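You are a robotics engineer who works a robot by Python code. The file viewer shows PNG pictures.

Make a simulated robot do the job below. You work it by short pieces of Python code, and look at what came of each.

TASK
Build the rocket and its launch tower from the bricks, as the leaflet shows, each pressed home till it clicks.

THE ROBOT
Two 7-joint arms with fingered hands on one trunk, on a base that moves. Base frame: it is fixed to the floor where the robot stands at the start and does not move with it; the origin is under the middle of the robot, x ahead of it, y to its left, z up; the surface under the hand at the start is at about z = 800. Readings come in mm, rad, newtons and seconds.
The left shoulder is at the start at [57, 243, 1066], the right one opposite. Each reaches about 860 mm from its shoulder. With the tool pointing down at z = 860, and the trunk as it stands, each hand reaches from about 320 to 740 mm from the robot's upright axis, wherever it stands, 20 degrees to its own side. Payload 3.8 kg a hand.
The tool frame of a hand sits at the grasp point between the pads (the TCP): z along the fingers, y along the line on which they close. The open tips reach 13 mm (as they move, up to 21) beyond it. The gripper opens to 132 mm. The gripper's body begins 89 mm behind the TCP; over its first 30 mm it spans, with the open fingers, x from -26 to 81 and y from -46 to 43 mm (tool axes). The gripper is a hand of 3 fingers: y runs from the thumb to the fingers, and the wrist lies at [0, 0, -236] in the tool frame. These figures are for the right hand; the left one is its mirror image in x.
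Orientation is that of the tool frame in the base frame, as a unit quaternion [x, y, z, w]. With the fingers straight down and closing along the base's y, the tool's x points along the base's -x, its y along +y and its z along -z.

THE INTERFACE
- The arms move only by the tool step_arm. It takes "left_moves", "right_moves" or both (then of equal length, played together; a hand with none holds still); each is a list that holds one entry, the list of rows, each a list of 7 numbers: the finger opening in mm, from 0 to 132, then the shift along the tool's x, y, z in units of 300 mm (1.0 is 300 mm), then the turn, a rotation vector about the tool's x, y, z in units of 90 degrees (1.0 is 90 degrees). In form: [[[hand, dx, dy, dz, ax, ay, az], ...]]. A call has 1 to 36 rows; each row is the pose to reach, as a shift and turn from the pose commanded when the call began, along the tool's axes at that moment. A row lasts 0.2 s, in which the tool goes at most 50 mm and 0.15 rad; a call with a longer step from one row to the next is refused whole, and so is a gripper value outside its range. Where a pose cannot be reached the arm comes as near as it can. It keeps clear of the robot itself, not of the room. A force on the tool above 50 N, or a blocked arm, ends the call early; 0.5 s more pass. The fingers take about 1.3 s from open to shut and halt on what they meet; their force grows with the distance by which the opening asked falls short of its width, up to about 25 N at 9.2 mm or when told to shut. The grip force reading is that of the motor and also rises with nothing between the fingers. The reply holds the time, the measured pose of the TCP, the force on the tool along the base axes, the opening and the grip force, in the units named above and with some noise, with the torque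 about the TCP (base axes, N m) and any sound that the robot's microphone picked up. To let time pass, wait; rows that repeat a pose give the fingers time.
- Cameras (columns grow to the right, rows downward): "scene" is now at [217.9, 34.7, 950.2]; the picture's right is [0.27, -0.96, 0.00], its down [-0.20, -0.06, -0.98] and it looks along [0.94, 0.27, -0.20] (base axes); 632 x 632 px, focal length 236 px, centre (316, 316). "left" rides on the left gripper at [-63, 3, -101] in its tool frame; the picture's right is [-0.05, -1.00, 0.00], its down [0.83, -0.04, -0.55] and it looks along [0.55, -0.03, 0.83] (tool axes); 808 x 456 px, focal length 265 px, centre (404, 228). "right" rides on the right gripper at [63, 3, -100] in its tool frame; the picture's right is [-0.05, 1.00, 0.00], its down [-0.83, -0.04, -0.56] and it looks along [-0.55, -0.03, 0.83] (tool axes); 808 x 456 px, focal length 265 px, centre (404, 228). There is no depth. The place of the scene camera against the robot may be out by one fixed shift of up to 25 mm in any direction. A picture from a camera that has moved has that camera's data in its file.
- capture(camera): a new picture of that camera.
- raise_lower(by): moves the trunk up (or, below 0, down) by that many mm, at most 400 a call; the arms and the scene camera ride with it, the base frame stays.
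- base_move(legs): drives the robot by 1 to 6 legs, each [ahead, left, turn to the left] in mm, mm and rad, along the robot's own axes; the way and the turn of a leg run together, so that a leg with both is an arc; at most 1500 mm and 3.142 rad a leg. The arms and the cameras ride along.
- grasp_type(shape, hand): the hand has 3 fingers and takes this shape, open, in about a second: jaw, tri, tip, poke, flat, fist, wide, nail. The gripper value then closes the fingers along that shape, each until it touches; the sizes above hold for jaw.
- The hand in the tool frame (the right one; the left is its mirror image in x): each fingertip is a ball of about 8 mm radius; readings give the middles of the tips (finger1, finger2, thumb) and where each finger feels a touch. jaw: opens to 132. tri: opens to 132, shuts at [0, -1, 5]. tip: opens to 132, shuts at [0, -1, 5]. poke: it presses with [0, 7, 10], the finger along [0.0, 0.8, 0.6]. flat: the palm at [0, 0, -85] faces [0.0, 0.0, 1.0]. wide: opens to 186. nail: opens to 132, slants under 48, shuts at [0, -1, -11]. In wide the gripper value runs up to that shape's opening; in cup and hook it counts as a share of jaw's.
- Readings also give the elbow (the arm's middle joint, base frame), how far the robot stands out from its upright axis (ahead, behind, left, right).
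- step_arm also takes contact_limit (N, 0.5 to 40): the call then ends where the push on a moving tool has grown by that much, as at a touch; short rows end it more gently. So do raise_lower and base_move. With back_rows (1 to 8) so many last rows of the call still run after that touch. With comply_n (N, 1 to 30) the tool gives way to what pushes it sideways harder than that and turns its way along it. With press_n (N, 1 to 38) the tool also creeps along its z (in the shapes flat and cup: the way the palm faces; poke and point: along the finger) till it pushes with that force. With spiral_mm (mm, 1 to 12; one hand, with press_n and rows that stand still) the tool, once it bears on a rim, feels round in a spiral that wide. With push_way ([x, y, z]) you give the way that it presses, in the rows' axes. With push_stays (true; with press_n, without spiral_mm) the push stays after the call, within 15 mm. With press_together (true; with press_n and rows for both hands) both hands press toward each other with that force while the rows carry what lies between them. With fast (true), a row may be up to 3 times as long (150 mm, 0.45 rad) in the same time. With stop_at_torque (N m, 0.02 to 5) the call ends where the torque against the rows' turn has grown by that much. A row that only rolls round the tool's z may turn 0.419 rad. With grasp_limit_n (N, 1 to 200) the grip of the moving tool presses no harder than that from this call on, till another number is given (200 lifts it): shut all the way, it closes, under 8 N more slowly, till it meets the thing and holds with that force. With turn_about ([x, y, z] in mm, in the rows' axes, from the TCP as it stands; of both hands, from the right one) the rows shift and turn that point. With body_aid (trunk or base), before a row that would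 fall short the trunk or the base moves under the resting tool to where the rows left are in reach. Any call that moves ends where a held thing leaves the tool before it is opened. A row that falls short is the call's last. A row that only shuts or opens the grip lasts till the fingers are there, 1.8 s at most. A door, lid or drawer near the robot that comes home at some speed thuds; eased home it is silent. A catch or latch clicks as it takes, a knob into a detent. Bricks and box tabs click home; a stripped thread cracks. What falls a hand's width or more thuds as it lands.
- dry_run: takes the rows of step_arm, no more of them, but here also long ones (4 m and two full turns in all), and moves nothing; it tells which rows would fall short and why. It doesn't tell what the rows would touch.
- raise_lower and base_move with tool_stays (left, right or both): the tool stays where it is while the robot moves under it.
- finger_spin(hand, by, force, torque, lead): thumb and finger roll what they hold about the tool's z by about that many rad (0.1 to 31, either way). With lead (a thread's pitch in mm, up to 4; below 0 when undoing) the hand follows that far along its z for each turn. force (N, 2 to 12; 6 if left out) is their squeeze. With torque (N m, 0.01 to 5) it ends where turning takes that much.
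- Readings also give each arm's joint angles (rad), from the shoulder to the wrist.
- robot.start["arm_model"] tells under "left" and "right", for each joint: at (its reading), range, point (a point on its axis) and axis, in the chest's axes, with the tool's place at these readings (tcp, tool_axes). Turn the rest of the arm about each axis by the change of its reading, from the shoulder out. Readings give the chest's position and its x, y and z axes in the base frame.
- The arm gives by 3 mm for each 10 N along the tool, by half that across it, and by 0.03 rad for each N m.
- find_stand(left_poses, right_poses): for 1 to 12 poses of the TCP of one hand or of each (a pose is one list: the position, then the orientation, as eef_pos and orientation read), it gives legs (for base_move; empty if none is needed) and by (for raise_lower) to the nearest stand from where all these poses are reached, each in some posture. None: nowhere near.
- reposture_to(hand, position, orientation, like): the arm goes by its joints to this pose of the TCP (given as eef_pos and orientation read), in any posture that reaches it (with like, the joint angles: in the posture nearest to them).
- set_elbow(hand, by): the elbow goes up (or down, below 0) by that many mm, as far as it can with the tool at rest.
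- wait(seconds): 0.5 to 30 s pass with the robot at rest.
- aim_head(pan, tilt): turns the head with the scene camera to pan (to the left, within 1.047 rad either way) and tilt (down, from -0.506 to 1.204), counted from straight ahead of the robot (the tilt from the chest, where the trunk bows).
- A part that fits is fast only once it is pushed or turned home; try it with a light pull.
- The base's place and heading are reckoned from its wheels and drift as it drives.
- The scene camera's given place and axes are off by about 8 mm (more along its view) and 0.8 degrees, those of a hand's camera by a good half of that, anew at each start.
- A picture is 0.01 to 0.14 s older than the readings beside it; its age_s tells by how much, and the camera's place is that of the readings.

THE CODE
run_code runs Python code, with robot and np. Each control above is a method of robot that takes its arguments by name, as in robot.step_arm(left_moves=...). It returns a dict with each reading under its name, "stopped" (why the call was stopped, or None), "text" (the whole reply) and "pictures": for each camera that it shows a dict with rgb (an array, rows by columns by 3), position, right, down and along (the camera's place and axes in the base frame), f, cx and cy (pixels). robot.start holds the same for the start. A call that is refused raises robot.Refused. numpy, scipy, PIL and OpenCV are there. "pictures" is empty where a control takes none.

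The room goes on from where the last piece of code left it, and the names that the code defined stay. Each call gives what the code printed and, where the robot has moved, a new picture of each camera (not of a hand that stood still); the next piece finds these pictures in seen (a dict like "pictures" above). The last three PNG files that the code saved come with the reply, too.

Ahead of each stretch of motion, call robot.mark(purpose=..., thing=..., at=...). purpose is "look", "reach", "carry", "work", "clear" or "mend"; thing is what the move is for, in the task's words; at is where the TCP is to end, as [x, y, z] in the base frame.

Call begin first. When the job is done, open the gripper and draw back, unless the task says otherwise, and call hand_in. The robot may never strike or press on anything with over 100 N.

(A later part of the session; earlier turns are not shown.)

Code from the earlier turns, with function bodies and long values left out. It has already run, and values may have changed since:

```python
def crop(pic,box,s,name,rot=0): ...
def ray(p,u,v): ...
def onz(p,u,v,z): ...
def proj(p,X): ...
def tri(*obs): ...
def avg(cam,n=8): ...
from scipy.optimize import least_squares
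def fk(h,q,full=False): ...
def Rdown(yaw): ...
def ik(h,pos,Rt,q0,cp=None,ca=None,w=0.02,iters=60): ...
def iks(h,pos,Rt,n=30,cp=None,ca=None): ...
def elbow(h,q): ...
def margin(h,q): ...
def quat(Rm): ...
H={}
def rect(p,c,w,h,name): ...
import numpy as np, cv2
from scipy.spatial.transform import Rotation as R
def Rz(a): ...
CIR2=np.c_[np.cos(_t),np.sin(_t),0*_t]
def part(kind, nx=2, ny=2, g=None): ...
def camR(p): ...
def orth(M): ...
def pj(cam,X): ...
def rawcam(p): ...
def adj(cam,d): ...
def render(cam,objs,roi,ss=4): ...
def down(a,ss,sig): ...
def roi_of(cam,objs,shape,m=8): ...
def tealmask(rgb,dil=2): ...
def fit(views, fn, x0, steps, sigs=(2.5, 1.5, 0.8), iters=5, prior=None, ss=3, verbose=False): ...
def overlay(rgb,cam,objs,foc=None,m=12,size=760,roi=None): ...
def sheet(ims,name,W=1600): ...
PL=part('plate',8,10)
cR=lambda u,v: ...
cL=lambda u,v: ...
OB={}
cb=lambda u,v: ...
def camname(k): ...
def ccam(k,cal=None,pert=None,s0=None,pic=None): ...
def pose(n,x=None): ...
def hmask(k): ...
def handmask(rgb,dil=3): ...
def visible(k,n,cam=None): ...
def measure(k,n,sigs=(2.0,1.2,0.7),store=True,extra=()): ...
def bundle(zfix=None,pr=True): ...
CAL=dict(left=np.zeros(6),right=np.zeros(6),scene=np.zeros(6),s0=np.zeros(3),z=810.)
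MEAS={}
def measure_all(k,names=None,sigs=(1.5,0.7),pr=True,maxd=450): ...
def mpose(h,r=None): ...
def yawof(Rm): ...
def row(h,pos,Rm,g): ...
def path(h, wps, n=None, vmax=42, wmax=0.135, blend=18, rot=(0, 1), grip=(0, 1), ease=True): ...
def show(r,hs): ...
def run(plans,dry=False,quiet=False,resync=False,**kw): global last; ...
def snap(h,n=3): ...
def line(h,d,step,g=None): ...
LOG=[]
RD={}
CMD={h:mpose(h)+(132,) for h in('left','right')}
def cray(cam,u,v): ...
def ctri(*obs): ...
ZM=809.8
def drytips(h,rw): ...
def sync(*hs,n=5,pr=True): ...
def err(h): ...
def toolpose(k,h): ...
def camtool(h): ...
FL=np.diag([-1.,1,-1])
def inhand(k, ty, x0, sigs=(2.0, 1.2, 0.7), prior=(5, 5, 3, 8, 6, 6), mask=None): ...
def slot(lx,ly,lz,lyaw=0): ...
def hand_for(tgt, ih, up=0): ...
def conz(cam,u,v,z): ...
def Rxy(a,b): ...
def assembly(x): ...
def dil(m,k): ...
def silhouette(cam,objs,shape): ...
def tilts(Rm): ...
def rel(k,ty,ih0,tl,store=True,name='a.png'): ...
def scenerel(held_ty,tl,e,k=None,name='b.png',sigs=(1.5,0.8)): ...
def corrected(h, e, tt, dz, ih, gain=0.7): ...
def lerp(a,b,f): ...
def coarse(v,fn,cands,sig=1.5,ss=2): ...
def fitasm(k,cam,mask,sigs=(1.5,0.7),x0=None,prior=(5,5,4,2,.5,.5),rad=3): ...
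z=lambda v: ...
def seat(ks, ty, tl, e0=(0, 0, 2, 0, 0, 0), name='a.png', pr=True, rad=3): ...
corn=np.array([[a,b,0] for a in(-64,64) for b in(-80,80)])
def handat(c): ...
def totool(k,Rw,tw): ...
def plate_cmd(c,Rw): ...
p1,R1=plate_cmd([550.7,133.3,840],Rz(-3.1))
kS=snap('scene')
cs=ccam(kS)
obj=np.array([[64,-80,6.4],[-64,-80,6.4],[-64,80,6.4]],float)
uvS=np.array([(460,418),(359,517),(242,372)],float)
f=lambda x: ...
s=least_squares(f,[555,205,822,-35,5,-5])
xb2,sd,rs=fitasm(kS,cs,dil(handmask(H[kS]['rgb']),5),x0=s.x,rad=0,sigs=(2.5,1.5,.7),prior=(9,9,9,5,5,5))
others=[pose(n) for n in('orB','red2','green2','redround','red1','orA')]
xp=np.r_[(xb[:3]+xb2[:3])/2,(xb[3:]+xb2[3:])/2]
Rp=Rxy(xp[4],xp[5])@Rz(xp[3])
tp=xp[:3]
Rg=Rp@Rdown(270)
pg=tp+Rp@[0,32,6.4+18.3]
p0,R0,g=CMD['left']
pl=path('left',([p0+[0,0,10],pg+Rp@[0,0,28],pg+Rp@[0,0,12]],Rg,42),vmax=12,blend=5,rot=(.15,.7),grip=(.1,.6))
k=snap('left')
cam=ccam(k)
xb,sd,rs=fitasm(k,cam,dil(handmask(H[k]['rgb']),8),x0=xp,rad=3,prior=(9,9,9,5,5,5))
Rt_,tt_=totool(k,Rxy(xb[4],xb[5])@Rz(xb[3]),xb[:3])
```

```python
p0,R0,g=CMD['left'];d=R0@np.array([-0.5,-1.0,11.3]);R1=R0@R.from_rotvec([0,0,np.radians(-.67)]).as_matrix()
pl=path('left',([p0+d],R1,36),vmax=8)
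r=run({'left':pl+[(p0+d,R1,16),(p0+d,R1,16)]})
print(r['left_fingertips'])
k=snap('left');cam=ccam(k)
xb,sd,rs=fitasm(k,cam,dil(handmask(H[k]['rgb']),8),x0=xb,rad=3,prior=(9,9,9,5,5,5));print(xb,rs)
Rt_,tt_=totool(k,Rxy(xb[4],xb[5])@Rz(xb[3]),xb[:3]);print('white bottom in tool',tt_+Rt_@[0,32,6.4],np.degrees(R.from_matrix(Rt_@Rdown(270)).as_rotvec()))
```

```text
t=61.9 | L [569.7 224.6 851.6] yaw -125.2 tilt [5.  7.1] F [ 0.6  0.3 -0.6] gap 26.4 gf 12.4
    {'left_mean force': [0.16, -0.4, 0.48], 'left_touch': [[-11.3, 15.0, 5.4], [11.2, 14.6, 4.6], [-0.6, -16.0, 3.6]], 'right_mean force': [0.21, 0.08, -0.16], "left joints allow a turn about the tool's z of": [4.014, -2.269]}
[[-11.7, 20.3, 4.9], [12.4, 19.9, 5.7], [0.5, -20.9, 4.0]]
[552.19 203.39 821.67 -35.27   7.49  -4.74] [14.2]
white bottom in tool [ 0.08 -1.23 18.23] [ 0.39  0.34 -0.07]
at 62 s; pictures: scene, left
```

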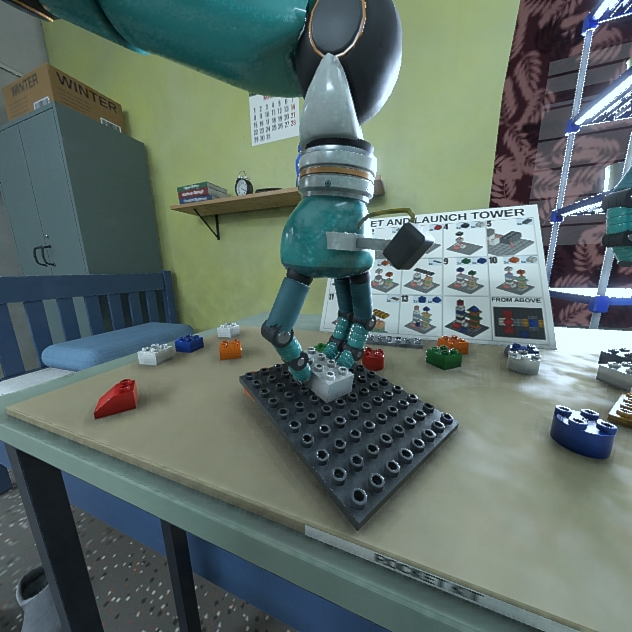

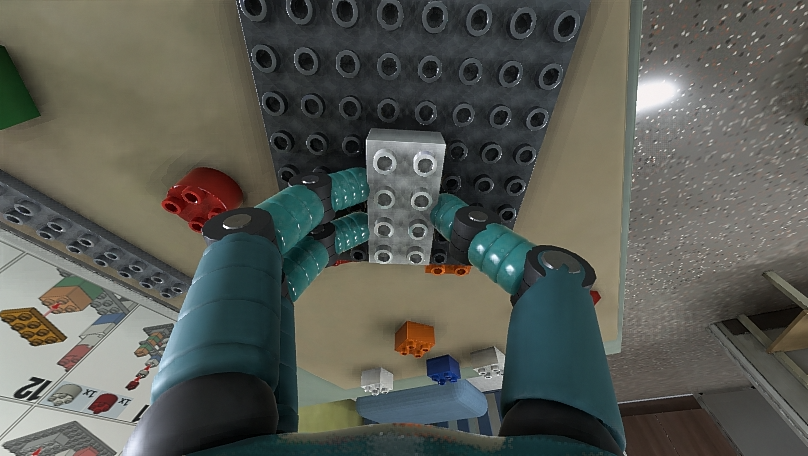

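```python
Rp=Rxy(xb[4],xb[5])@Rz(xb[3]);Rloc=Rz(-xb[3])@Rp
pA,RA=plate_cmd([550,153,824.5],Rz(-26)@Rloc)
p0=CMD['left'][0]
pl=path('left',([p0+[0,0,3.5],pA],RA,16),vmax=13,wmax=0.06,blend=3,rot=(.1,1))
r=run({'left':pl})
k=snap('left');cam=ccam(k)
x0=np.array([550,153,824.5,-26,0,0.]);x0[4:]=tilts(Rz(-26)@Rloc)
xb,sd,rs=fitasm(k,cam,dil(handmask(H[k]['rgb']),8),x0=x0,rad=3,sigs=(3,1.5,.7),prior=(9,9,9,5,5,5));print(xb,rs)
Rt_,tt_=totool(k,Rxy(xb[4],xb[5])@Rz(xb[3]),xb[:3]);print('white bottom in tool',tt_+Rt_@[0,32,6.4],np.degrees(R.from_matrix(Rt_@Rdown(270)).as_rotvec()))
print((corn@(Rxy(xb[4],xb[5])@Rz(xb[3])).T+xb[:3]).round())
```

```text
t=63.6 | L [562.3 178.5 854.2] yaw -116.1 tilt [4.  7.5] F [ 0.4 -0.9  0. ] gap 26.4 gf 12.1
    {'left_touch': [[-11.8, 15.5, 5.0], [11.2, 14.6, 5.8], [-0.1, -15.5, 3.8]], "left joints allow a turn about the tool's z of": [4.189, -2.269]}
[550.45 154.58 824.15 -25.97   9.28  -4.08] [14.6]
white bottom in tool [ 0.43 -1.22 18.31] [ 0.57  1.69 -0.1 ]
[[458. 112. 811.]
 [527. 253. 839.]
 [573.  56. 810.]
 [643. 197. 838.]]
at 64 s; pictures: scene, left
```

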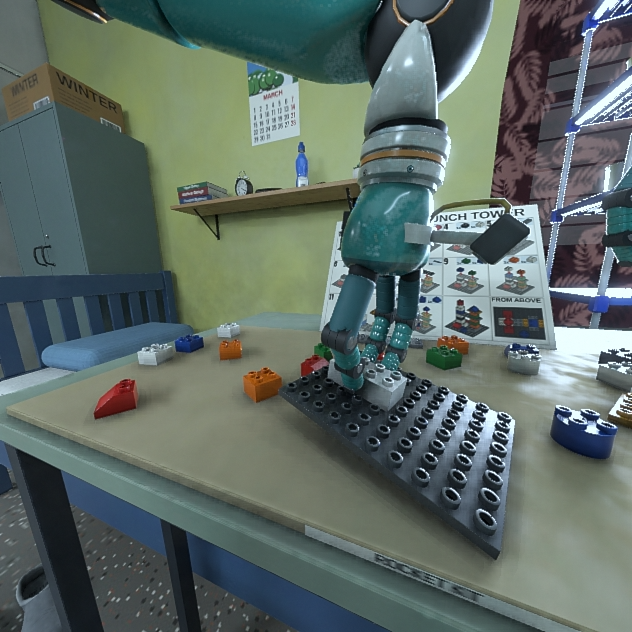

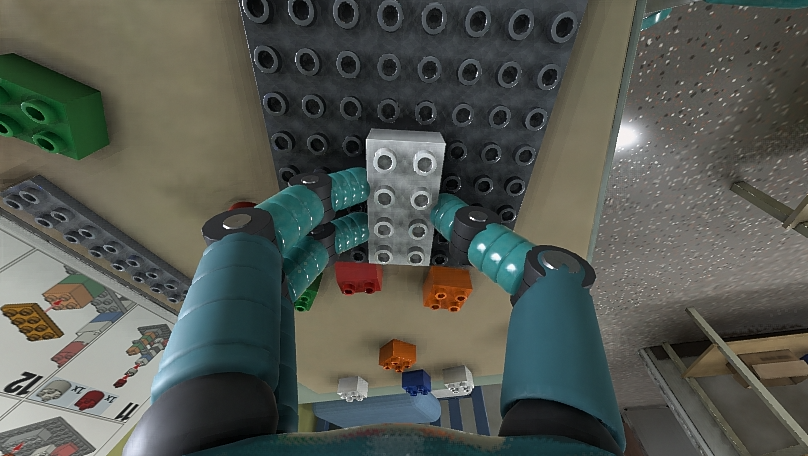

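```python
pB,RB=plate_cmd([550.8,132.6,ZM+1.2],Rz(-3.1))
pl=path('left',([pB,pB-[0,0,1.5]],RB,16),vmax=9,wmax=0.07,blend=0,rot=(0,.95))
r=run({'left':pl})
k=snap('left');cam=ccam(k)
xb,sd,rs=fitasm(k,cam,dil(handmask(H[k]['rgb']),8),x0=np.array([551,133.3,ZM,-3.1,0,0]),rad=3,sigs=(3,1.5,.7),prior=(9,9,9,5,5,5));print(xb,rs)
```

```text
t=66.3 | L [553.9 165.  833.5] yaw -93.2 tilt [ 0.5 -1.7] F [ 2.   1.6 13.9] gap 24.8 gf 11.9
    {"left joints allow a turn about the tool's z of": [4.538, -2.094]}
[551.21 133.68 810.33  -3.81   0.26   0.1 ] [14.6]
at 66 s; pictures: scene, left
```

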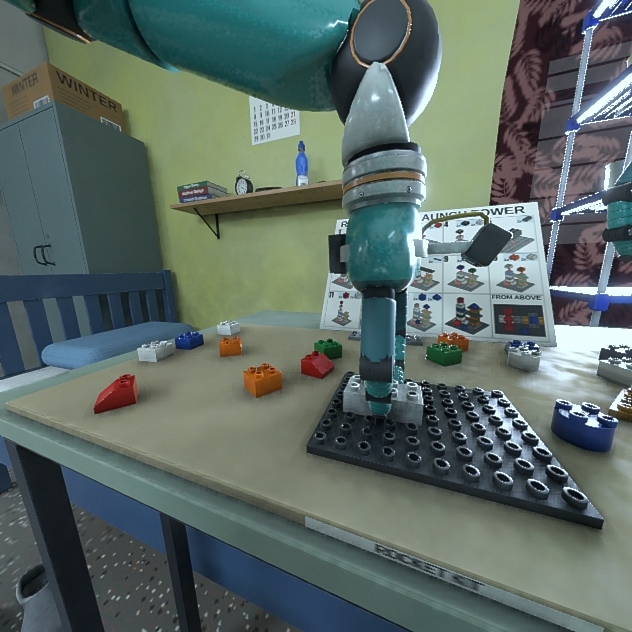

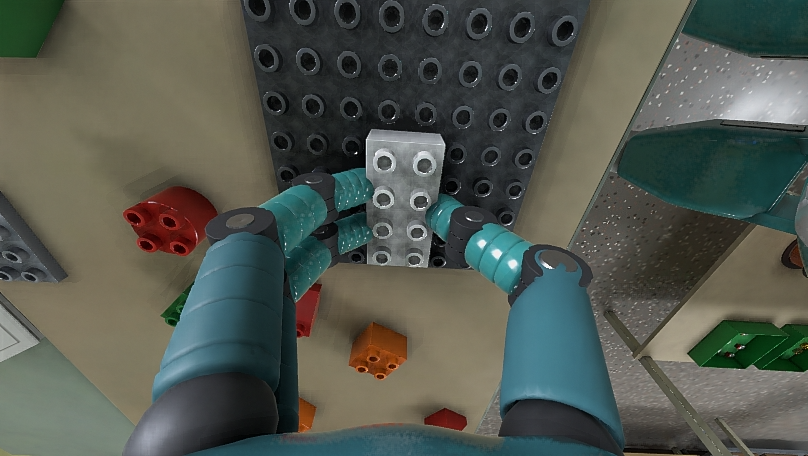

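```python
p0,R0,g=CMD['left']
robot.mark(purpose='clear',thing='baseplate',at=(p0+[0,0,40]).tolist())
r=run({'left':[(p0+[0,0,2],R0,30),(p0+[0,0,3],R0,42),(p0+[0,0,8],R0,46),(p0+[0,0,22],R0,46),(p0+[0,0,40],R0,46)]})
k=snap('left');kS=snap('scene')
OB['base']['x']=np.array([551.2,132.5,ZM,-3.7])
def measure_base(k,mask=None,rad=3):
    cam=ccam(k);m=dil(hmask(k) if k[0]!='S' else handmask(H[k]['rgb']),8) if mask is None else mask
    xb,sd,rs=fitasm(k,cam,m,rad=rad);A=assembly(xb);Rb,tb=A[0][1:]
    uv=pj(cam,(PL['st']+[0,0,3])@Rb.T+tb);sh=m.shape
    ok=np.array([4<u<sh[1]-4 and 4<v<sh[0]-4 and not m[int(v),int(u)] for u,v in uv])
    if ok.sum()>=10:
        i=np.where(ok)[0][::max(1,ok.sum()//12)];MEAS[(k,'base')]=((PL['st']+[0,0,3])[i],uv[i],0.35)
    print(k,'base',xb,rs);return xb
for n in('orB','red2'):
    for key in list(MEAS):
        if key[1]==n: MEAS[(key[0],n+'_old')]=MEAS.pop(key)
    OB[n+'_old']=dict(OB[n],x=OB[n]['x'].copy(),hide=True)
_ma=measure_all
def measure_all(k,names=None,**kw): _ma(k,names or [n for n in OB if not OB[n].get('hide') and n!='base'],**kw)
measure_base(k);measure_base(kS);measure_all(k);measure_all(kS,['orB','red2','red1','blueround'])
bundle(zfix=ZM);print(OB['orB']['x'],OB['red2']['x'],OB['red1']['x'])
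```

```text
t=68.3 | L [553.5 164.7 873.2] yaw -93.2 tilt [ 0.4 -1.8] F [ 0.1  0.2 -0.2] gap 45.3 gf 0.1
    {"left joints allow a turn about the tool's z of": [4.538, -2.094]}
L30 base [550.66 133.75 809.46  -4.19   0.48   0.13] [15.2]
S11 base [551.47 131.28 810.07  -4.15  -0.03  -0.01] [29.6]
L30 orB [-1.4  3.1  0.3]; redround [-1.5  2.2 -0.1]; red1 [-1.3  3.4 -0.8]
S11 orB [-0.5  0.6  0.2]; red2 [0.3 0.5 0.2]; red1 [ 0.1  0.4 -0.1]; blueround [ 0.4 -0.7 -0.2]
left [ 1.22  3.36 -4.49 -1.03  3.23  3.  ] +- [0.22 0.23 0.18 0.82 0.97 1.09]
right [ 0.53 -6.27 -1.53  0.27 -3.47  5.75] +- [0.39 0.42 0.34 1.07 1.14 1.29]
scene [ -0.33  13.28 -13.2    5.6   -3.59  15.79] +- [0.55 0.36 0.34 1.51 1.63 1.05]
s0 [ 1.65  1.85 -0.01] z 809.8 base [550.39 132.56 809.8   -4.42] [0.24 0.29 0.09] cost 112.5 1230
[571.88 293.27 809.8   54.99] [ 627.56  244.29  809.8  -105.66] [509.6  425.53 809.8  139.58]
at 68 s; pictures: scene, left
```

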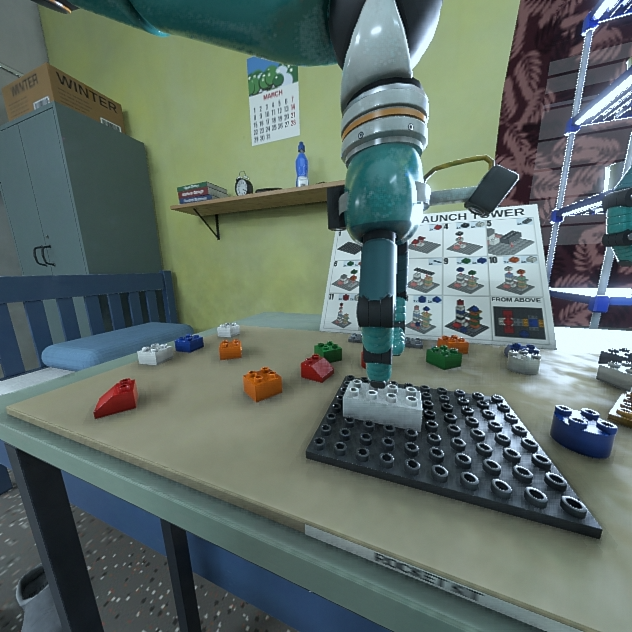

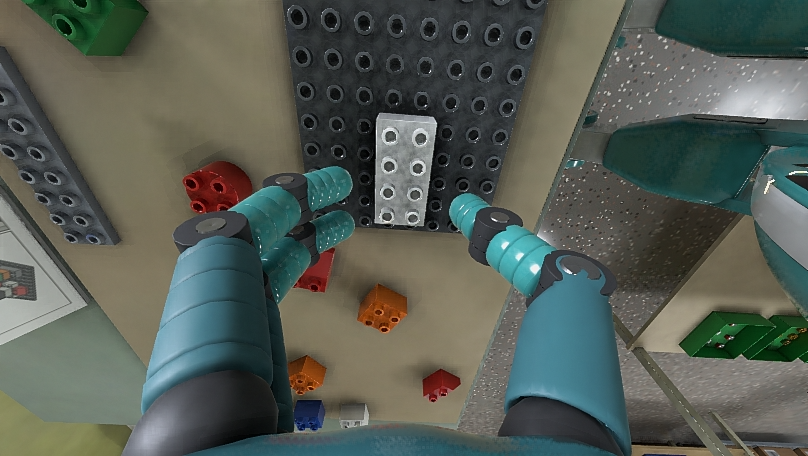

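```python
src=open('blib2.py').read().replace('[.3,.3,.3,1.2,1.2,1.2]','[.8,.8,.7,1.8,1.8,1.8]');open('blib2.py','w').write(src)
_keep=measure_all;exec(src);measure_all=_keep
bundle(zfix=ZM)
p0,R0,g=CMD['left'];o=OB['red1']['x']
gp=o[:3]+Rz(o[3])@[-5,0,0]
robot.mark(purpose='reach',thing='red slope brick',at=[gp[0],gp[1],872])
pl=path('left',([np.r_[p0[:2]+[-5,40],888],[gp[0],gp[1],880]],Rdown(o[3]),100),vmax=44,wmax=.145,blend=14)
r=run({'left':pl})
r=robot.grasp_type(shape='tip',hand='left');last=r;CMD['left']=CMD['left'][:2]+(132,)
print(r['text'])
```

```text
left [ 1.08  3.25 -4.5  -0.86  4.06  2.06] +- [0.37 0.38 0.3  0.99 1.41 1.82]
right [ 0.43 -5.99 -1.39  0.16 -2.92  4.74] +- [0.69 0.73 0.57 1.37 1.69 2.03]
scene [  0.13  13.29 -13.22   5.59  -4.76  15.57] +- [1.01 0.64 0.64 1.8  2.51 1.46]
s0 [ 1.52  1.58 -0.02] z 809.8 base [550.54 132.32 809.8   -4.35] [0.42 0.49 0.14] cost 57.4 1230
t=72.2 | L [513.  422.  881.1] yaw 139.7 tilt [-0.3  0.1] F [-0.5 -0.5 -0.4] gap 99.3 gf 0.0
    {"left joints allow a turn about the tool's z of": [1.745, -4.189]}
clock: 73.1
left_eef_pos: [513.3, 421.9, 881.0]
left_orientation: [0.939, -0.344, -0.002, -0.001]
left_ft_force: [0.4, -0.5, 0.3]
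left_moment: [-0.01, 0.0, -0.01]
left_finger_gap: 130.5
left_grasp_force: 0.1
left_shape: tip
left_fingertips: [[-12.3, 73.0, 4.8], [12.6, 74.4, 5.2], [0.1, -74.1, 4.7]]
left_joint angles: [2.201, 1.744, -1.717, 2.388, 1.749, -1.347, -1.208]
left_elbow: [347.8, 661.0, 1179.5]
right_eef_pos: [655.3, -97.7, 956.8]
right_orientation: [-0.135, 0.991, -0.001, -0.002]
right_ft_force: [0.1, -1.1, -0.1]
right_moment: [0.0, 0.01, 0.01]
right_finger_gap: 54.1
right_grasp_force: 0.0
right_shape: jaw
right_fingertips: [[12.5, 35.1, 4.7], [-11.7, 34.6, 5.2], [-0.7, -35.0, 3.9]]
right_joint angles: [1.906, 1.292, -1.094, 1.784, 1.759, -1.745, -0.885]
right_elbow: [462.9, -317.3, 1138.1]
trunk travel left (down, up): [-378.0, 104.0]
robot x, y, heading: [148.3, 140.6, -0.001]
stands out: [560.0, 280.0, 598.0, 523.0]
chest position: [189.6, 137.5, 1077.4]
chest axes: [[0.8954, -0.0037, -0.4452], [0.0041, 1.0, 0.0], [0.4452, -0.0018, 0.8954]]
head pan, tilt: [0.274, 0.204]
at 73 s; pictures: scene, left
```

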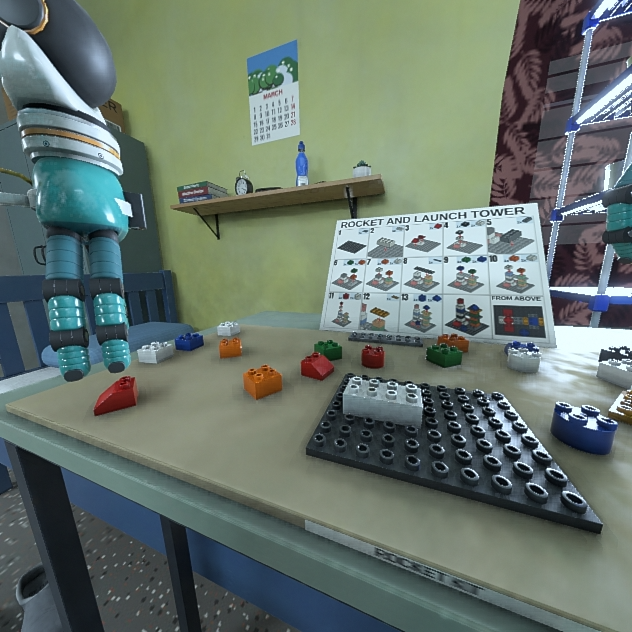

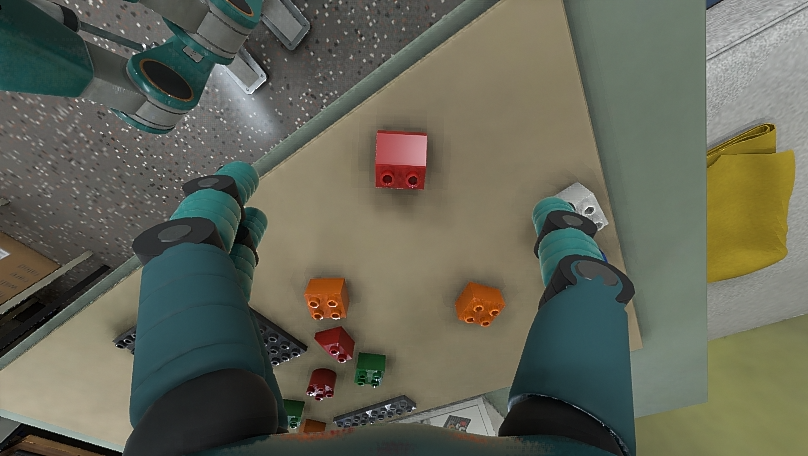

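```python
k=snap('left');measure_all(k,['red1','orB','red2','orA']);bundle(zfix=ZM,pr=False)
o=OB['red1']['x'];gp=o[:3]+Rz(o[3])@[-5,0,0];print(o)
r=run({'left':path('left',([[gp[0],gp[1],850]],Rdown(o[3]),42),vmax=14)})
print(r['left_fingertips'])
```

```text
L31 red1 [0.6 0.5 0. ]; orB [1.1 0.1 0.2]; red2 [ 1.3 -0.6  1. ]; orA [1.4 0.8 0.1]
[509.62 425.49 809.8  139.6 ]
t=74.7 | L [512.7 422.8 849.5] yaw 139.8 tilt [-0.3  0.1] F [-0.4 -0.2 -0.6] gap 59.9 gf 0.0
    {"left joints allow a turn about the tool's z of": [1.745, -4.189]}
[[-12.2, 32.3, 4.6], [12.3, 32.7, 5.4], [-0.1, -43.9, 4.3]]
at 75 s; pictures: scene, left
```

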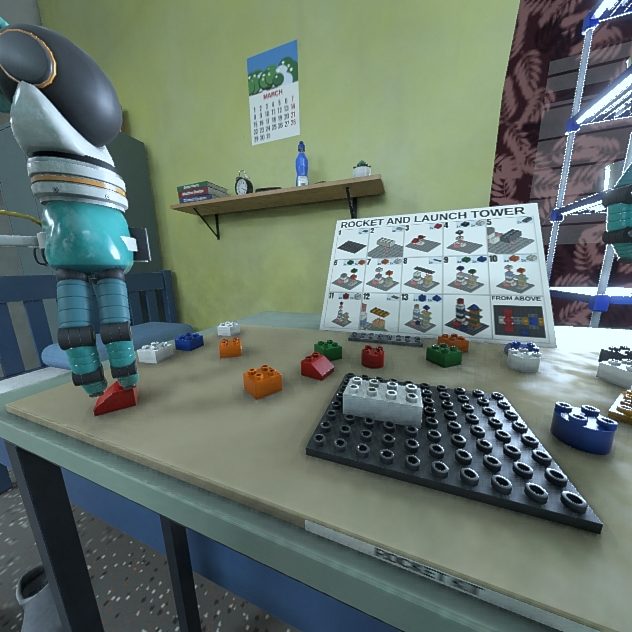

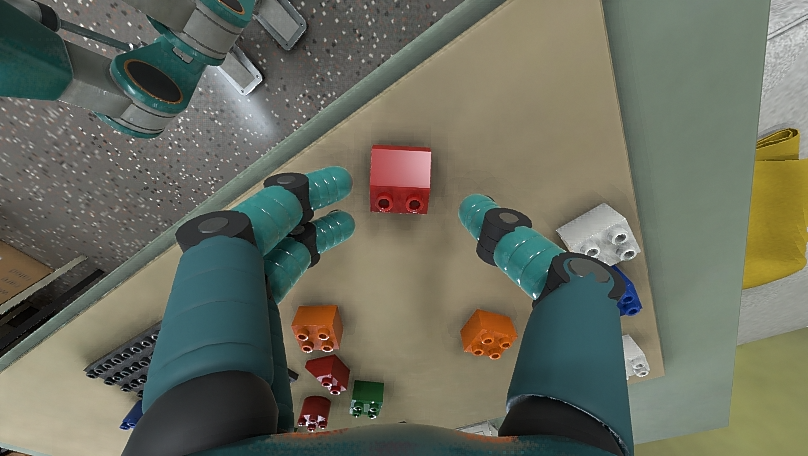

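```python
def Ry(a): return R.from_euler('y',a,degrees=True).as_matrix()
def Rx(a): return R.from_euler('x',a,degrees=True).as_matrix()
def pinch(o,sgn=1,px=-3,pz=12,lean=15,tw=15.5):
    # sgn=+1: level-hand axes parallel to the slope's; -1: hand turned half round
    Rs=Rz(o[3]);Lh=Rs@Ry(-lean)@(Rz(-tw) if sgn>0 else Rz(180+tw))
    mid=np.array([-6.0*sgn,-0.5,-4.7])
    return o[:3]+Rs@[px,0,pz]-Lh@mid,Lh@FL
def posein(Rw,tw,p,Rm):
    # brick pose in the level-hand axes as used by inhand
    Lh=Rm@FL;Rl=Lh.T@Rw;z=Rl[:,2];ax=np.cross([0,0,1],z);an=np.degrees(np.arccos(np.clip(z[2],-1,1)));ax=ax/(np.linalg.norm(ax)+1e-12)*an
    Ry_=Rxy(ax[0],ax[1]).T@Rl
    return np.r_[Lh.T@(tw-p),np.degrees(np.arctan2(Ry_[1,0],Ry_[0,0])),ax[:2]]
def ihRt(ih): return Rxy(ih[4],ih[5])@Rz(ih[3]),np.array(ih[:3])
pg,Rg=pinch(o);print(pg,yawof(Rg))
r=run({'left':path('left',([pg+[0,0,14],pg],Rg,42),vmax=9,wmax=.11,blend=4,rot=(0,.6))})
k=snap('left');ih0=posein(Rz(o[3]),o[:3],pg,Rg);print(ih0)
IH,sd,rs,sc=inhand(k,'slope',ih0,sigs=(3,1.5,.7),prior=(5,5,2,4,1.5,1.5));print(IH,sd,rs)
Rb,tb=ihRt(IH);T=np.array(r['left_fingertips'])@FL;print('tips in slope frame\n',(T-tb)@Rb)
sheet([overlay(H[k]['rgb'],*sc[:2],m=60,size=900)],'a.png')
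```

```text
[509.21 427.31 827.87] 124.5998118427408
t=76.7 | L [509.  429.  826.7] yaw 124.8 tilt [-11.5   9.6] F [ 0.5 -0.2  0.3] gap 41.5 gf 0.0
    {"left joints allow a turn about the tool's z of": [1.571, -4.363]}
[ -6.2   -0.56 -17.07  15.5   -4.01  14.45]
[ -9.57  -1.46 -16.59  16.04  -5.55  14.43] [0.13 0.08 0.16 0.19 0.28 0.29] [14.5]
tips in slope frame
 [[ 24.83  22.87  19.42]
 [  2.63  29.75  12.64]
 [ -2.09 -31.03  11.43]]
at 77 s; pictures: scene, left, a.png
```

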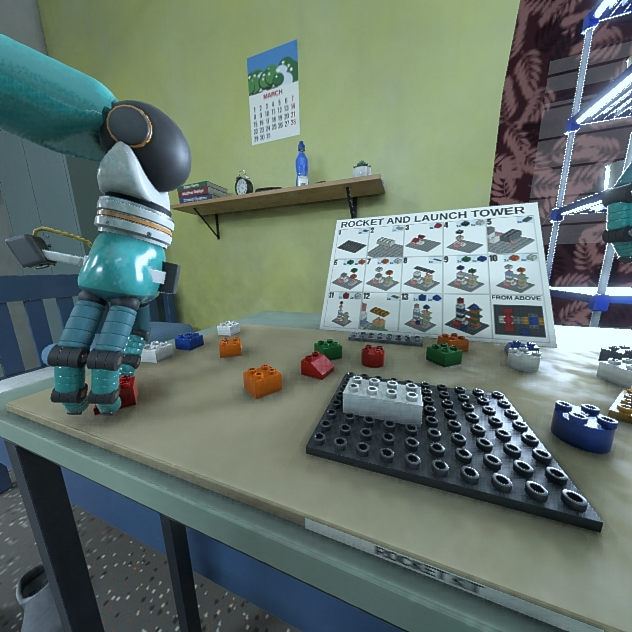

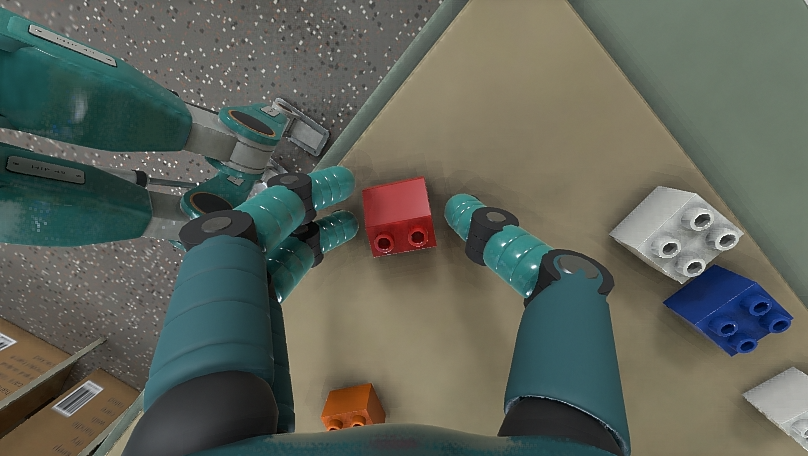

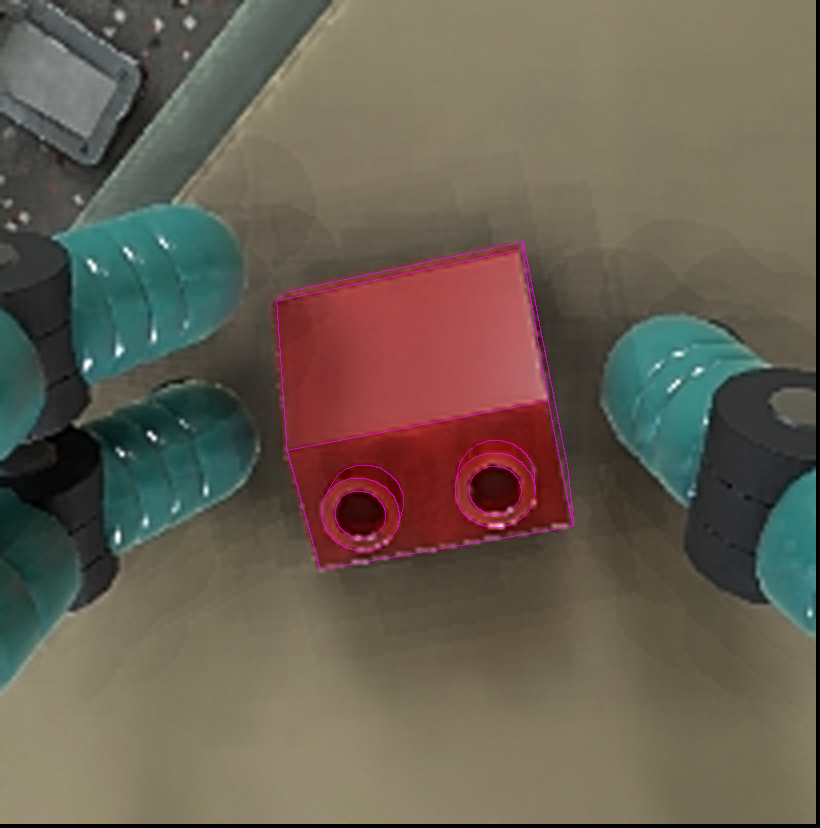

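```python
def tipsoverlay(k,T,s=6,roi=(290,150,520,260)):
    ct=camtool(camname(k));im=cv2.resize(H[k]['rgb'][roi[1]:roi[3],roi[0]:roi[2]],None,fx=s,fy=s,interpolation=cv2.INTER_CUBIC)
    for t,rad in zip(np.array(T,float),(8,8,8.5)):
        d=t-ct[1];D=np.linalg.norm(d);d/=D;u=np.cross(d,[0,1,0]);u/=np.linalg.norm(u);v=np.cross(d,u)
        P=t+rad*(np.outer(CIR2[:,0],u)+np.outer(CIR2[:,1],v));uv=(pj(ct,P)-roi[:2])*s
        cv2.polylines(im,[np.round(uv).astype(np.int32)],True,(255,0,255),1)
    return im
print(r['left_fingertips'],RD['R2']['right_fingertips'])
Tn=[[-12,29.3,5.2],[12,29.3,5.2],[0,-30,4]]
sheet([tipsoverlay(k,Tn),tipsoverlay('R2',RD['R2']['right_fingertips'])],'a.png')
```

```text
[[-11.9, 28.9, 5.0], [12.3, 29.0, 5.8], [0.0, -30.7, 4.3]] [[12.5, 35.1, 4.7], [-11.7, 34.6, 5.2], [-0.8, -39.1, 4.8]]
at 77 s; pictures: a.png
```

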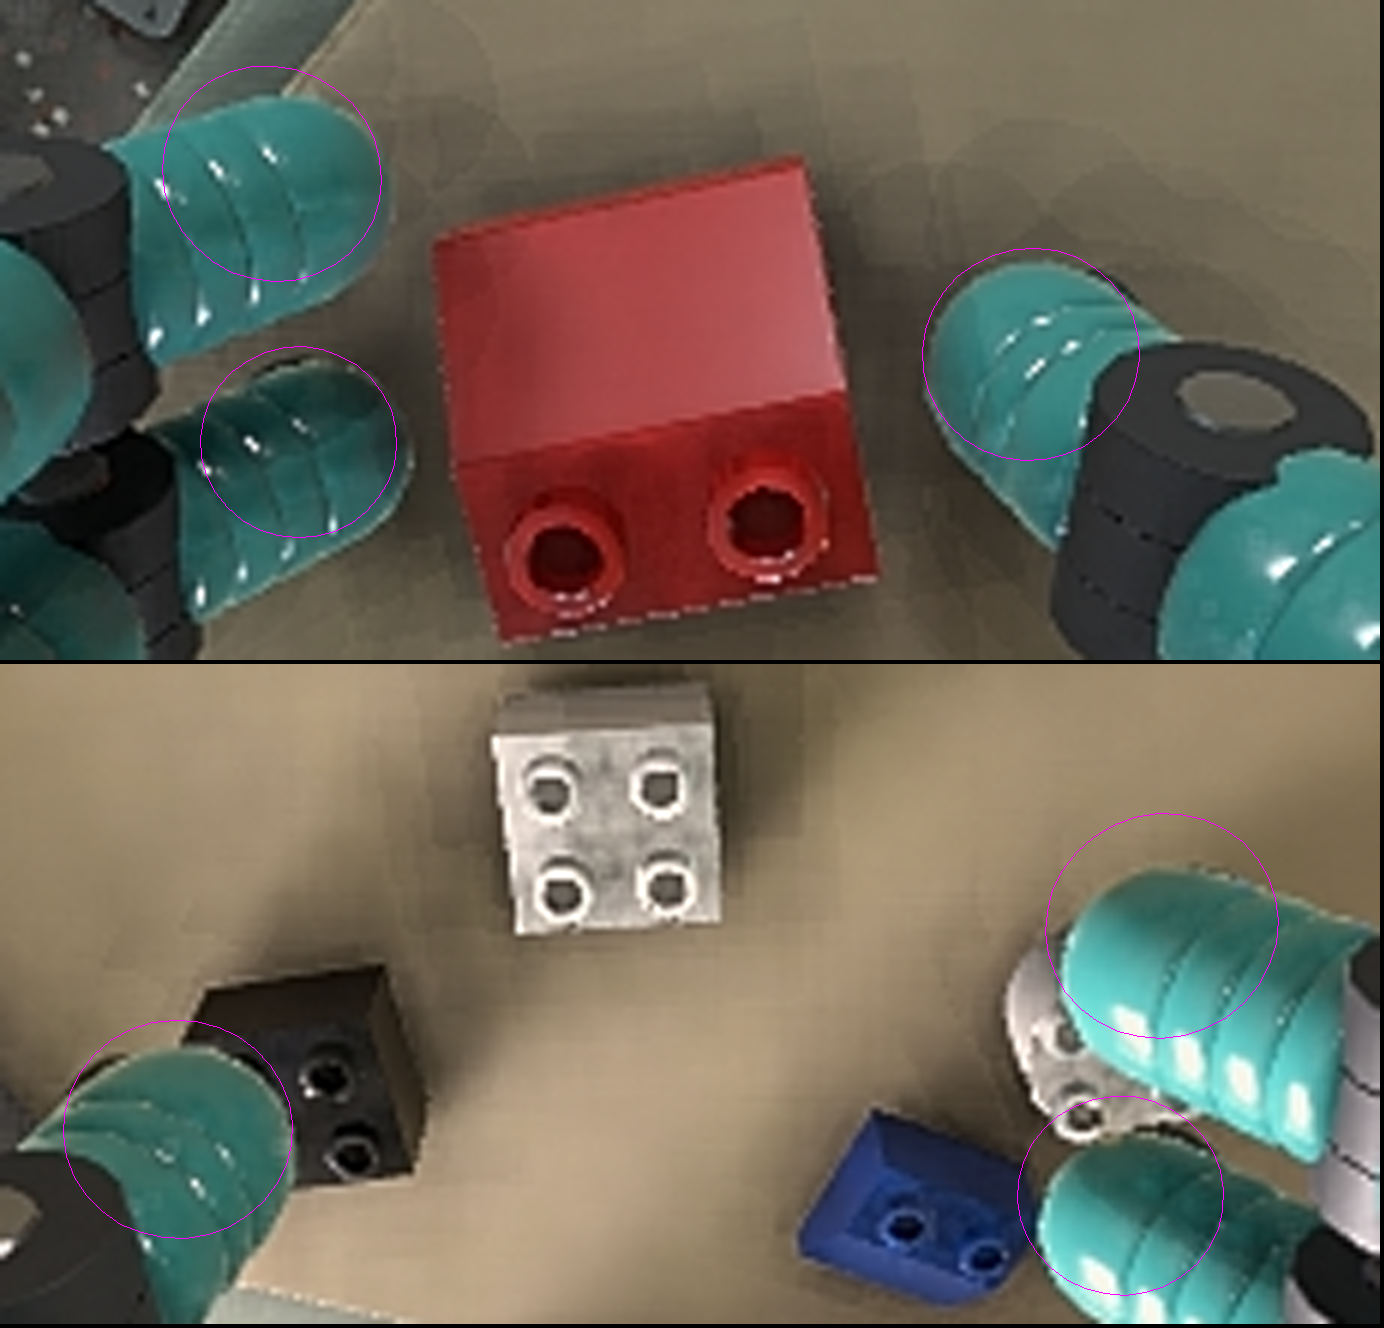

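```python
def tips_in_scene(kh,ks,T,xbh,xbs,s=8):
    h=camname(kh);ct=camtool(h);cam=ccam(kh);cs=ccam(ks)
    Rh=Rxy(xbh[4],xbh[5])@Rz(xbh[3]);Rs=Rxy(xbs[4],xbs[5])@Rz(xbs[3])
    W=(np.array(T,float)-ct[1])@(cam[0]@ct[0].T).T+cam[1];W=((W-xbh[:3])@Rh)@Rs.T+xbs[:3]
    c=pj(cs,W).mean(0).astype(int);roi=(c[0]-45,c[1]-50,c[0]+45,c[1]+35)
    im=cv2.resize(H[ks]['rgb'][roi[1]:roi[3],roi[0]:roi[2]],None,fx=s,fy=s,interpolation=cv2.INTER_CUBIC)
    for t,rad in zip(W,(8,8,8.5)):
        d=t-cs[1];d/=np.linalg.norm(d);u=np.cross(d,[0,1,0]);u/=np.linalg.norm(u);v=np.cross(d,u)
        P=t+rad*(np.outer(CIR2[:,0],u)+np.outer(CIR2[:,1],v));uv=(pj(cs,P)-roi[:2])*s
        cv2.polylines(im,[np.round(uv).astype(np.int32)],True,(255,0,255),1)
    return im
a=measure_base('L30');b=measure_base('S11');print(RD['L30']['left_fingertips'])
sheet([tips_in_scene('L30','S11',[[-12,31,5.2],[12,31,5.2],[0,-32,4]],a,b,11)],'a.png')
```

```text
L30 base [550.17 133.36 809.84  -4.38   0.4    0.12] [15.2]
S11 base [550.35 132.45 809.94  -4.37  -0.02  -0.01] [29.6]
[[-11.9, 30.5, 5.0], [12.7, 31.3, 6.0], [0.4, -32.0, 4.2]]
at 77 s; pictures: a.png
```

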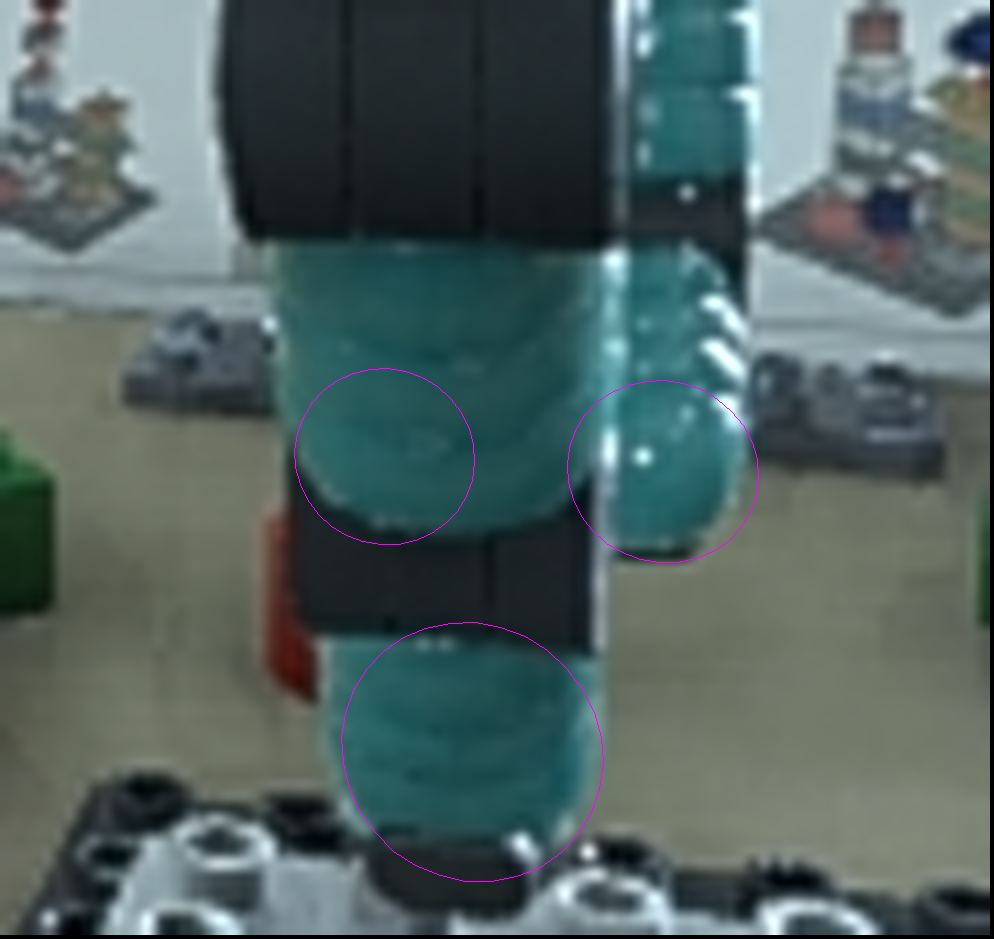

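```python
TIPOBS={}
for h,T,d in(('left',np.array([[-12,29.3,5.2],[12,29.3,5.2],[0,-30,4]],float),(0.9,3.0)),('right',np.array(RD['R2']['right_fingertips'],float),(1.2,6.3))):
    ct=camtool(h);TIPOBS[h]=(T,pj(ct,T).mean(0)+d)
def camtool_raw(h):
    ks=[k for k in RD if camname(k)==h];ps=[];rs=[]
    for k in ks:
        p,Rm=toolpose(k,h);c=rawcam(H[k]);ps.append(Rm.T@(c[1]-p));rs.append(Rm.T@c[0])
    return (orth(np.mean(rs,0)),np.mean(ps,0))+rawcam(H[ks[0]])[2:]
print(camtool_raw('left')[1],camtool_raw('right')[1])
for kk,pic,rd in(('st',robot.start['pictures'],robot.start),):
    for h in('left','right'):
        p,Rm=mpose(h,rd);print(h,Rm.T@(pic[h]['position']-p))
```

```text
[ -62.14    2.45 -101.56] [  59.94    3.17 -100.44]
left [ -62.31    3.6  -103.28]
right [ 62.5    3.5  -99.88]
at 77 s; pictures: none, as the robot has not moved
```

```python
NOM={'left':np.array([-62.6,2.7,-101.3]),'right':np.array([62.9,3.1,-100.1])}
def camtool(h,cal=None):
    c=camtool_raw(h);return adj((c[0],NOM[h])+c[2:],(cal or CAL)[h])
src=open('blib2.py').read().replace("        r+=[pe[k]/","        r+=[(pj(adj(CTR[h],cal[h]),TIPOBS[h][0]).mean(0)-TIPOBS[h][1])/0.8 for h in TIPOBS]\n        r+=[pe[k]/").replace("    x0=np.r_[np.concatenate","    CTR={h:(lambda c:(c[0],NOM[h])+c[2:])(camtool_raw(h)) for h in TIPOBS}\n    x0=np.r_[np.concatenate");open('blib2.py','w').write(src)
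_keep=measure_all;exec(src);measure_all=_keep
bundle(zfix=ZM)
for h in TIPOBS: print(h,pj(camtool(h),TIPOBS[h][0]).mean(0)-TIPOBS[h][1])
IH,sd,rs,sc=inhand(k,'slope',IH,sigs=(1.5,.7),prior=(5,5,2,4,1.5,1.5));print(IH)
def regrip_cmd(h,ih,ih_want,rot=True):
    # move the hand so that the brick, now at ih, comes to ih_want
    p0,R0,g=CMD[h];L0=R0@FL;Rb,tb=ihRt(ih);Rw,tw=ihRt(ih_want)
    if rot:
        dy=np.degrees(R.from_matrix(L0@Rb@Rw.T@L0.T).as_rotvec()[2]);L1=Rz(dy)@L0
    else: L1=L0
    return p0+L0@tb-L1@tw,L1@FL
p1,R1=regrip_cmd('left',IH,ih0);print(p1-CMD['left'][0])
r=run({'left':[(p1,R1,38),(p1,R1,34),(p1,R1,18),(p1,R1,18)]},grasp_limit_n=8)
print(r['left_fingertips'])
k=snap('left');IH,sd,rs,sc=inhand(k,'slope',ih0,sigs=(3,1.5,.7),prior=(5,5,3,8,6,6));print(IH,sd,rs)
Rb,tb=ihRt(IH);T=np.array(r['left_fingertips'])@FL;print('tips in slope frame\n',(T-tb)@Rb)
sheet([overlay(H[k]['rgb'],*sc[:2],m=60,size=900)],'a.png')
```

```text
left [ 0.97  3.05 -4.5  -0.63  3.85  2.53] +- [0.28 0.29 0.26 0.95 1.17 1.43]
right [ 0.18 -6.28 -1.46  0.09 -3.1   5.12] +- [0.38 0.37 0.54 1.36 1.55 1.7 ]
scene [  0.13  13.29 -13.32   5.46  -4.45  15.65] +- [0.85 0.64 0.61 1.75 2.15 1.43]
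s0 [ 1.51  1.61 -0.01] z 809.8 base [550.44 132.21 809.8   -4.37] [0.36 0.38 0.11] cost 60.6 1272
left [-0.21 -1.16]
right [-0.18 -0.14]
[ -8.79  -1.1  -16.92  16.06  -5.55  14.5 ]
[ 1.85 -1.81 -0.54]
t=78.7 | L [511.8 424.  828. ] yaw 124.9 tilt [-11.4   9.5] F [ 1.  -0.3  3.1] gap 21.6 gf 8.2
    {'left_mean force': [0.0, -0.18, 1.84], 'right_mean force': [0.1, 0.16, -0.06], "left joints allow a turn about the tool's z of": [1.571, -4.363]}
[[-12.4, 12.7, 3.4], [11.5, 19.3, 5.1], [0.2, -18.1, 2.6]]
[ -3.63  -0.44 -17.68  17.07  -6.62  11.84] [0.16 0.12 0.19 0.25 0.37 0.34] [14.1]
tips in slope frame
 [[ 15.35   7.03  18.67]
 [ -4.68  20.54  12.88]
 [ -5.21 -18.6   13.34]]
at 79 s; pictures: scene, left, a.png
```

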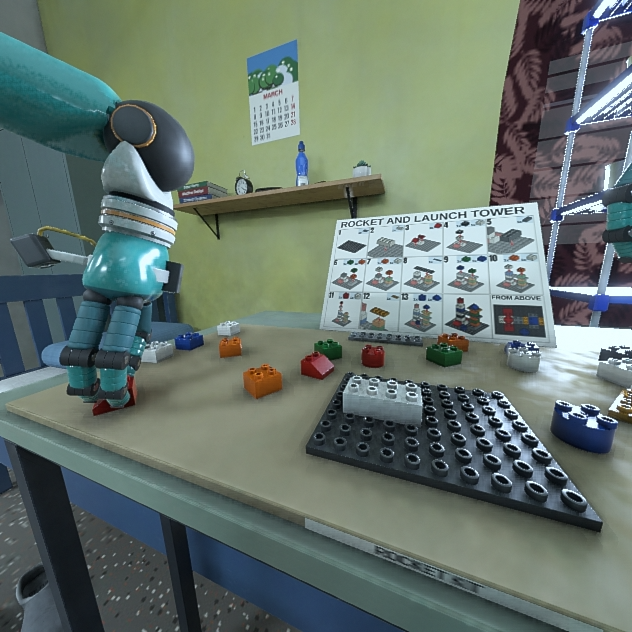

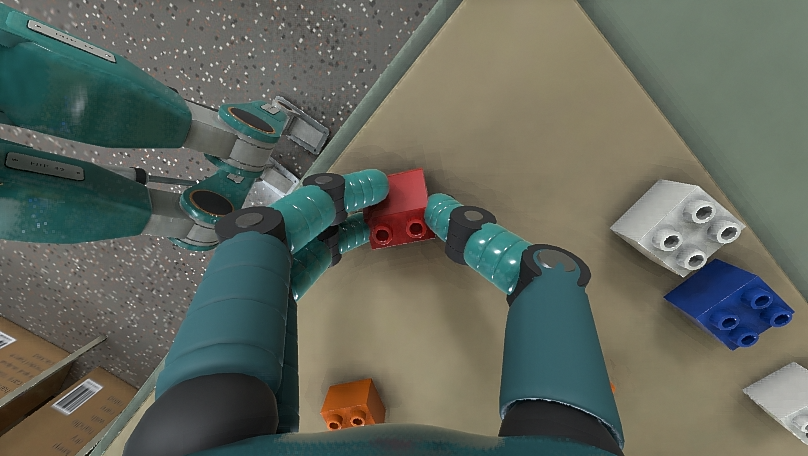

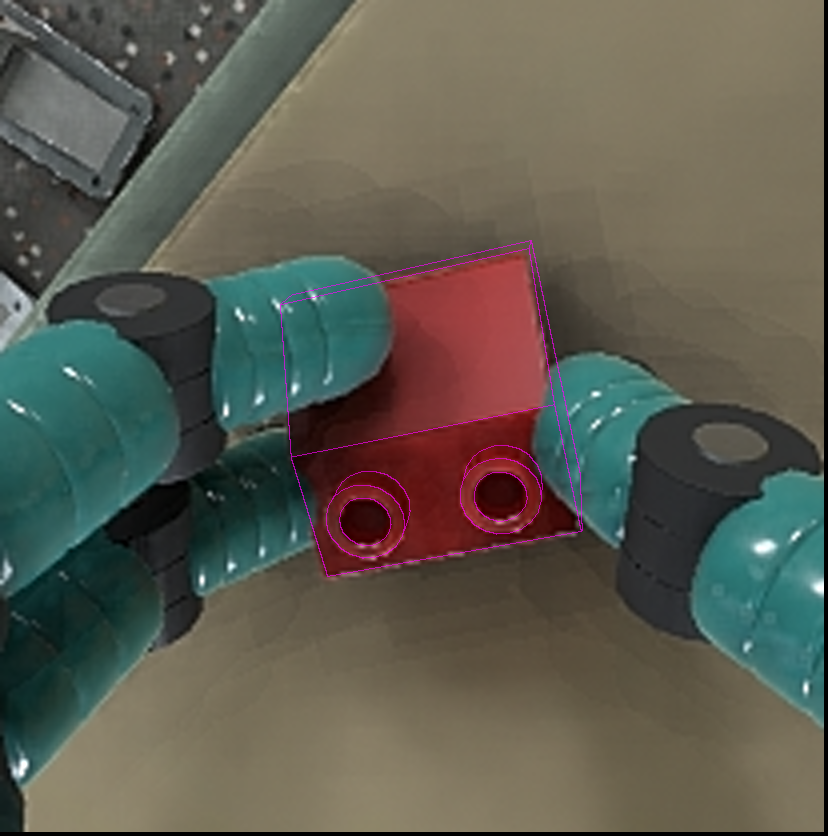

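```python
def retire(n):
    for key in list(MEAS):
        if key[1]==n: MEAS[(key[0],n+'_o%d'%len(OB))]=MEAS.pop(key)
    OB[n+'_o%d'%len(OB)]=dict(OB[n],x=OB[n]['x'].copy(),hide=True);OB[n]['moved']=True
retire('red1')
p0,R0,g=CMD['left']
robot.mark(purpose='carry',thing='red slope brick',at=(p0+[0,0,14]).tolist())
r=run({'left':[(p0+[0,0,3],R0,g),(p0+[0,0,8],R0,g),(p0+[0,0,14],R0,g)]})
print(r['left_fingertips'])
k=snap('left');IH,sd,rs,sc=inhand(k,'slope',IH,sigs=(3,1.5,.7),prior=(5,5,3,8,8,8));print(IH,sd,rs)
Rb,tb=ihRt(IH);T=np.array(r['left_fingertips'])@FL;print('tips in slope frame\n',(T-tb)@Rb)
sheet([overlay(H[k]['rgb'],*sc[:2],m=40,size=900)],'a.png')
```

```text
t=79.8 | L [511.5 425.3 841.4] yaw 124.9 tilt [-11.4   9.5] F [-0.3 -0.1  0. ] gap 19.2 gf 5.0
    {'left_touch': [None, [10.9, 17.5, 4.5], [0.8, -12.7, 3.0]], "left joints allow a turn about the tool's z of": [1.571, -4.363]}
[[-11.4, 9.9, 3.0], [11.5, 19.3, 5.1], [0.2, -16.5, 2.9]]
[ -4.43   0.38 -17.08  18.39  -7.84  12.14] [0.15 0.13 0.18 0.2  0.38 0.31] [14.3]
tips in slope frame
 [[ 14.06   3.01  18.24]
 [ -3.76  19.4   12.68]
 [ -4.56 -18.2   12.33]]
at 80 s; pictures: scene, left, a.png
```

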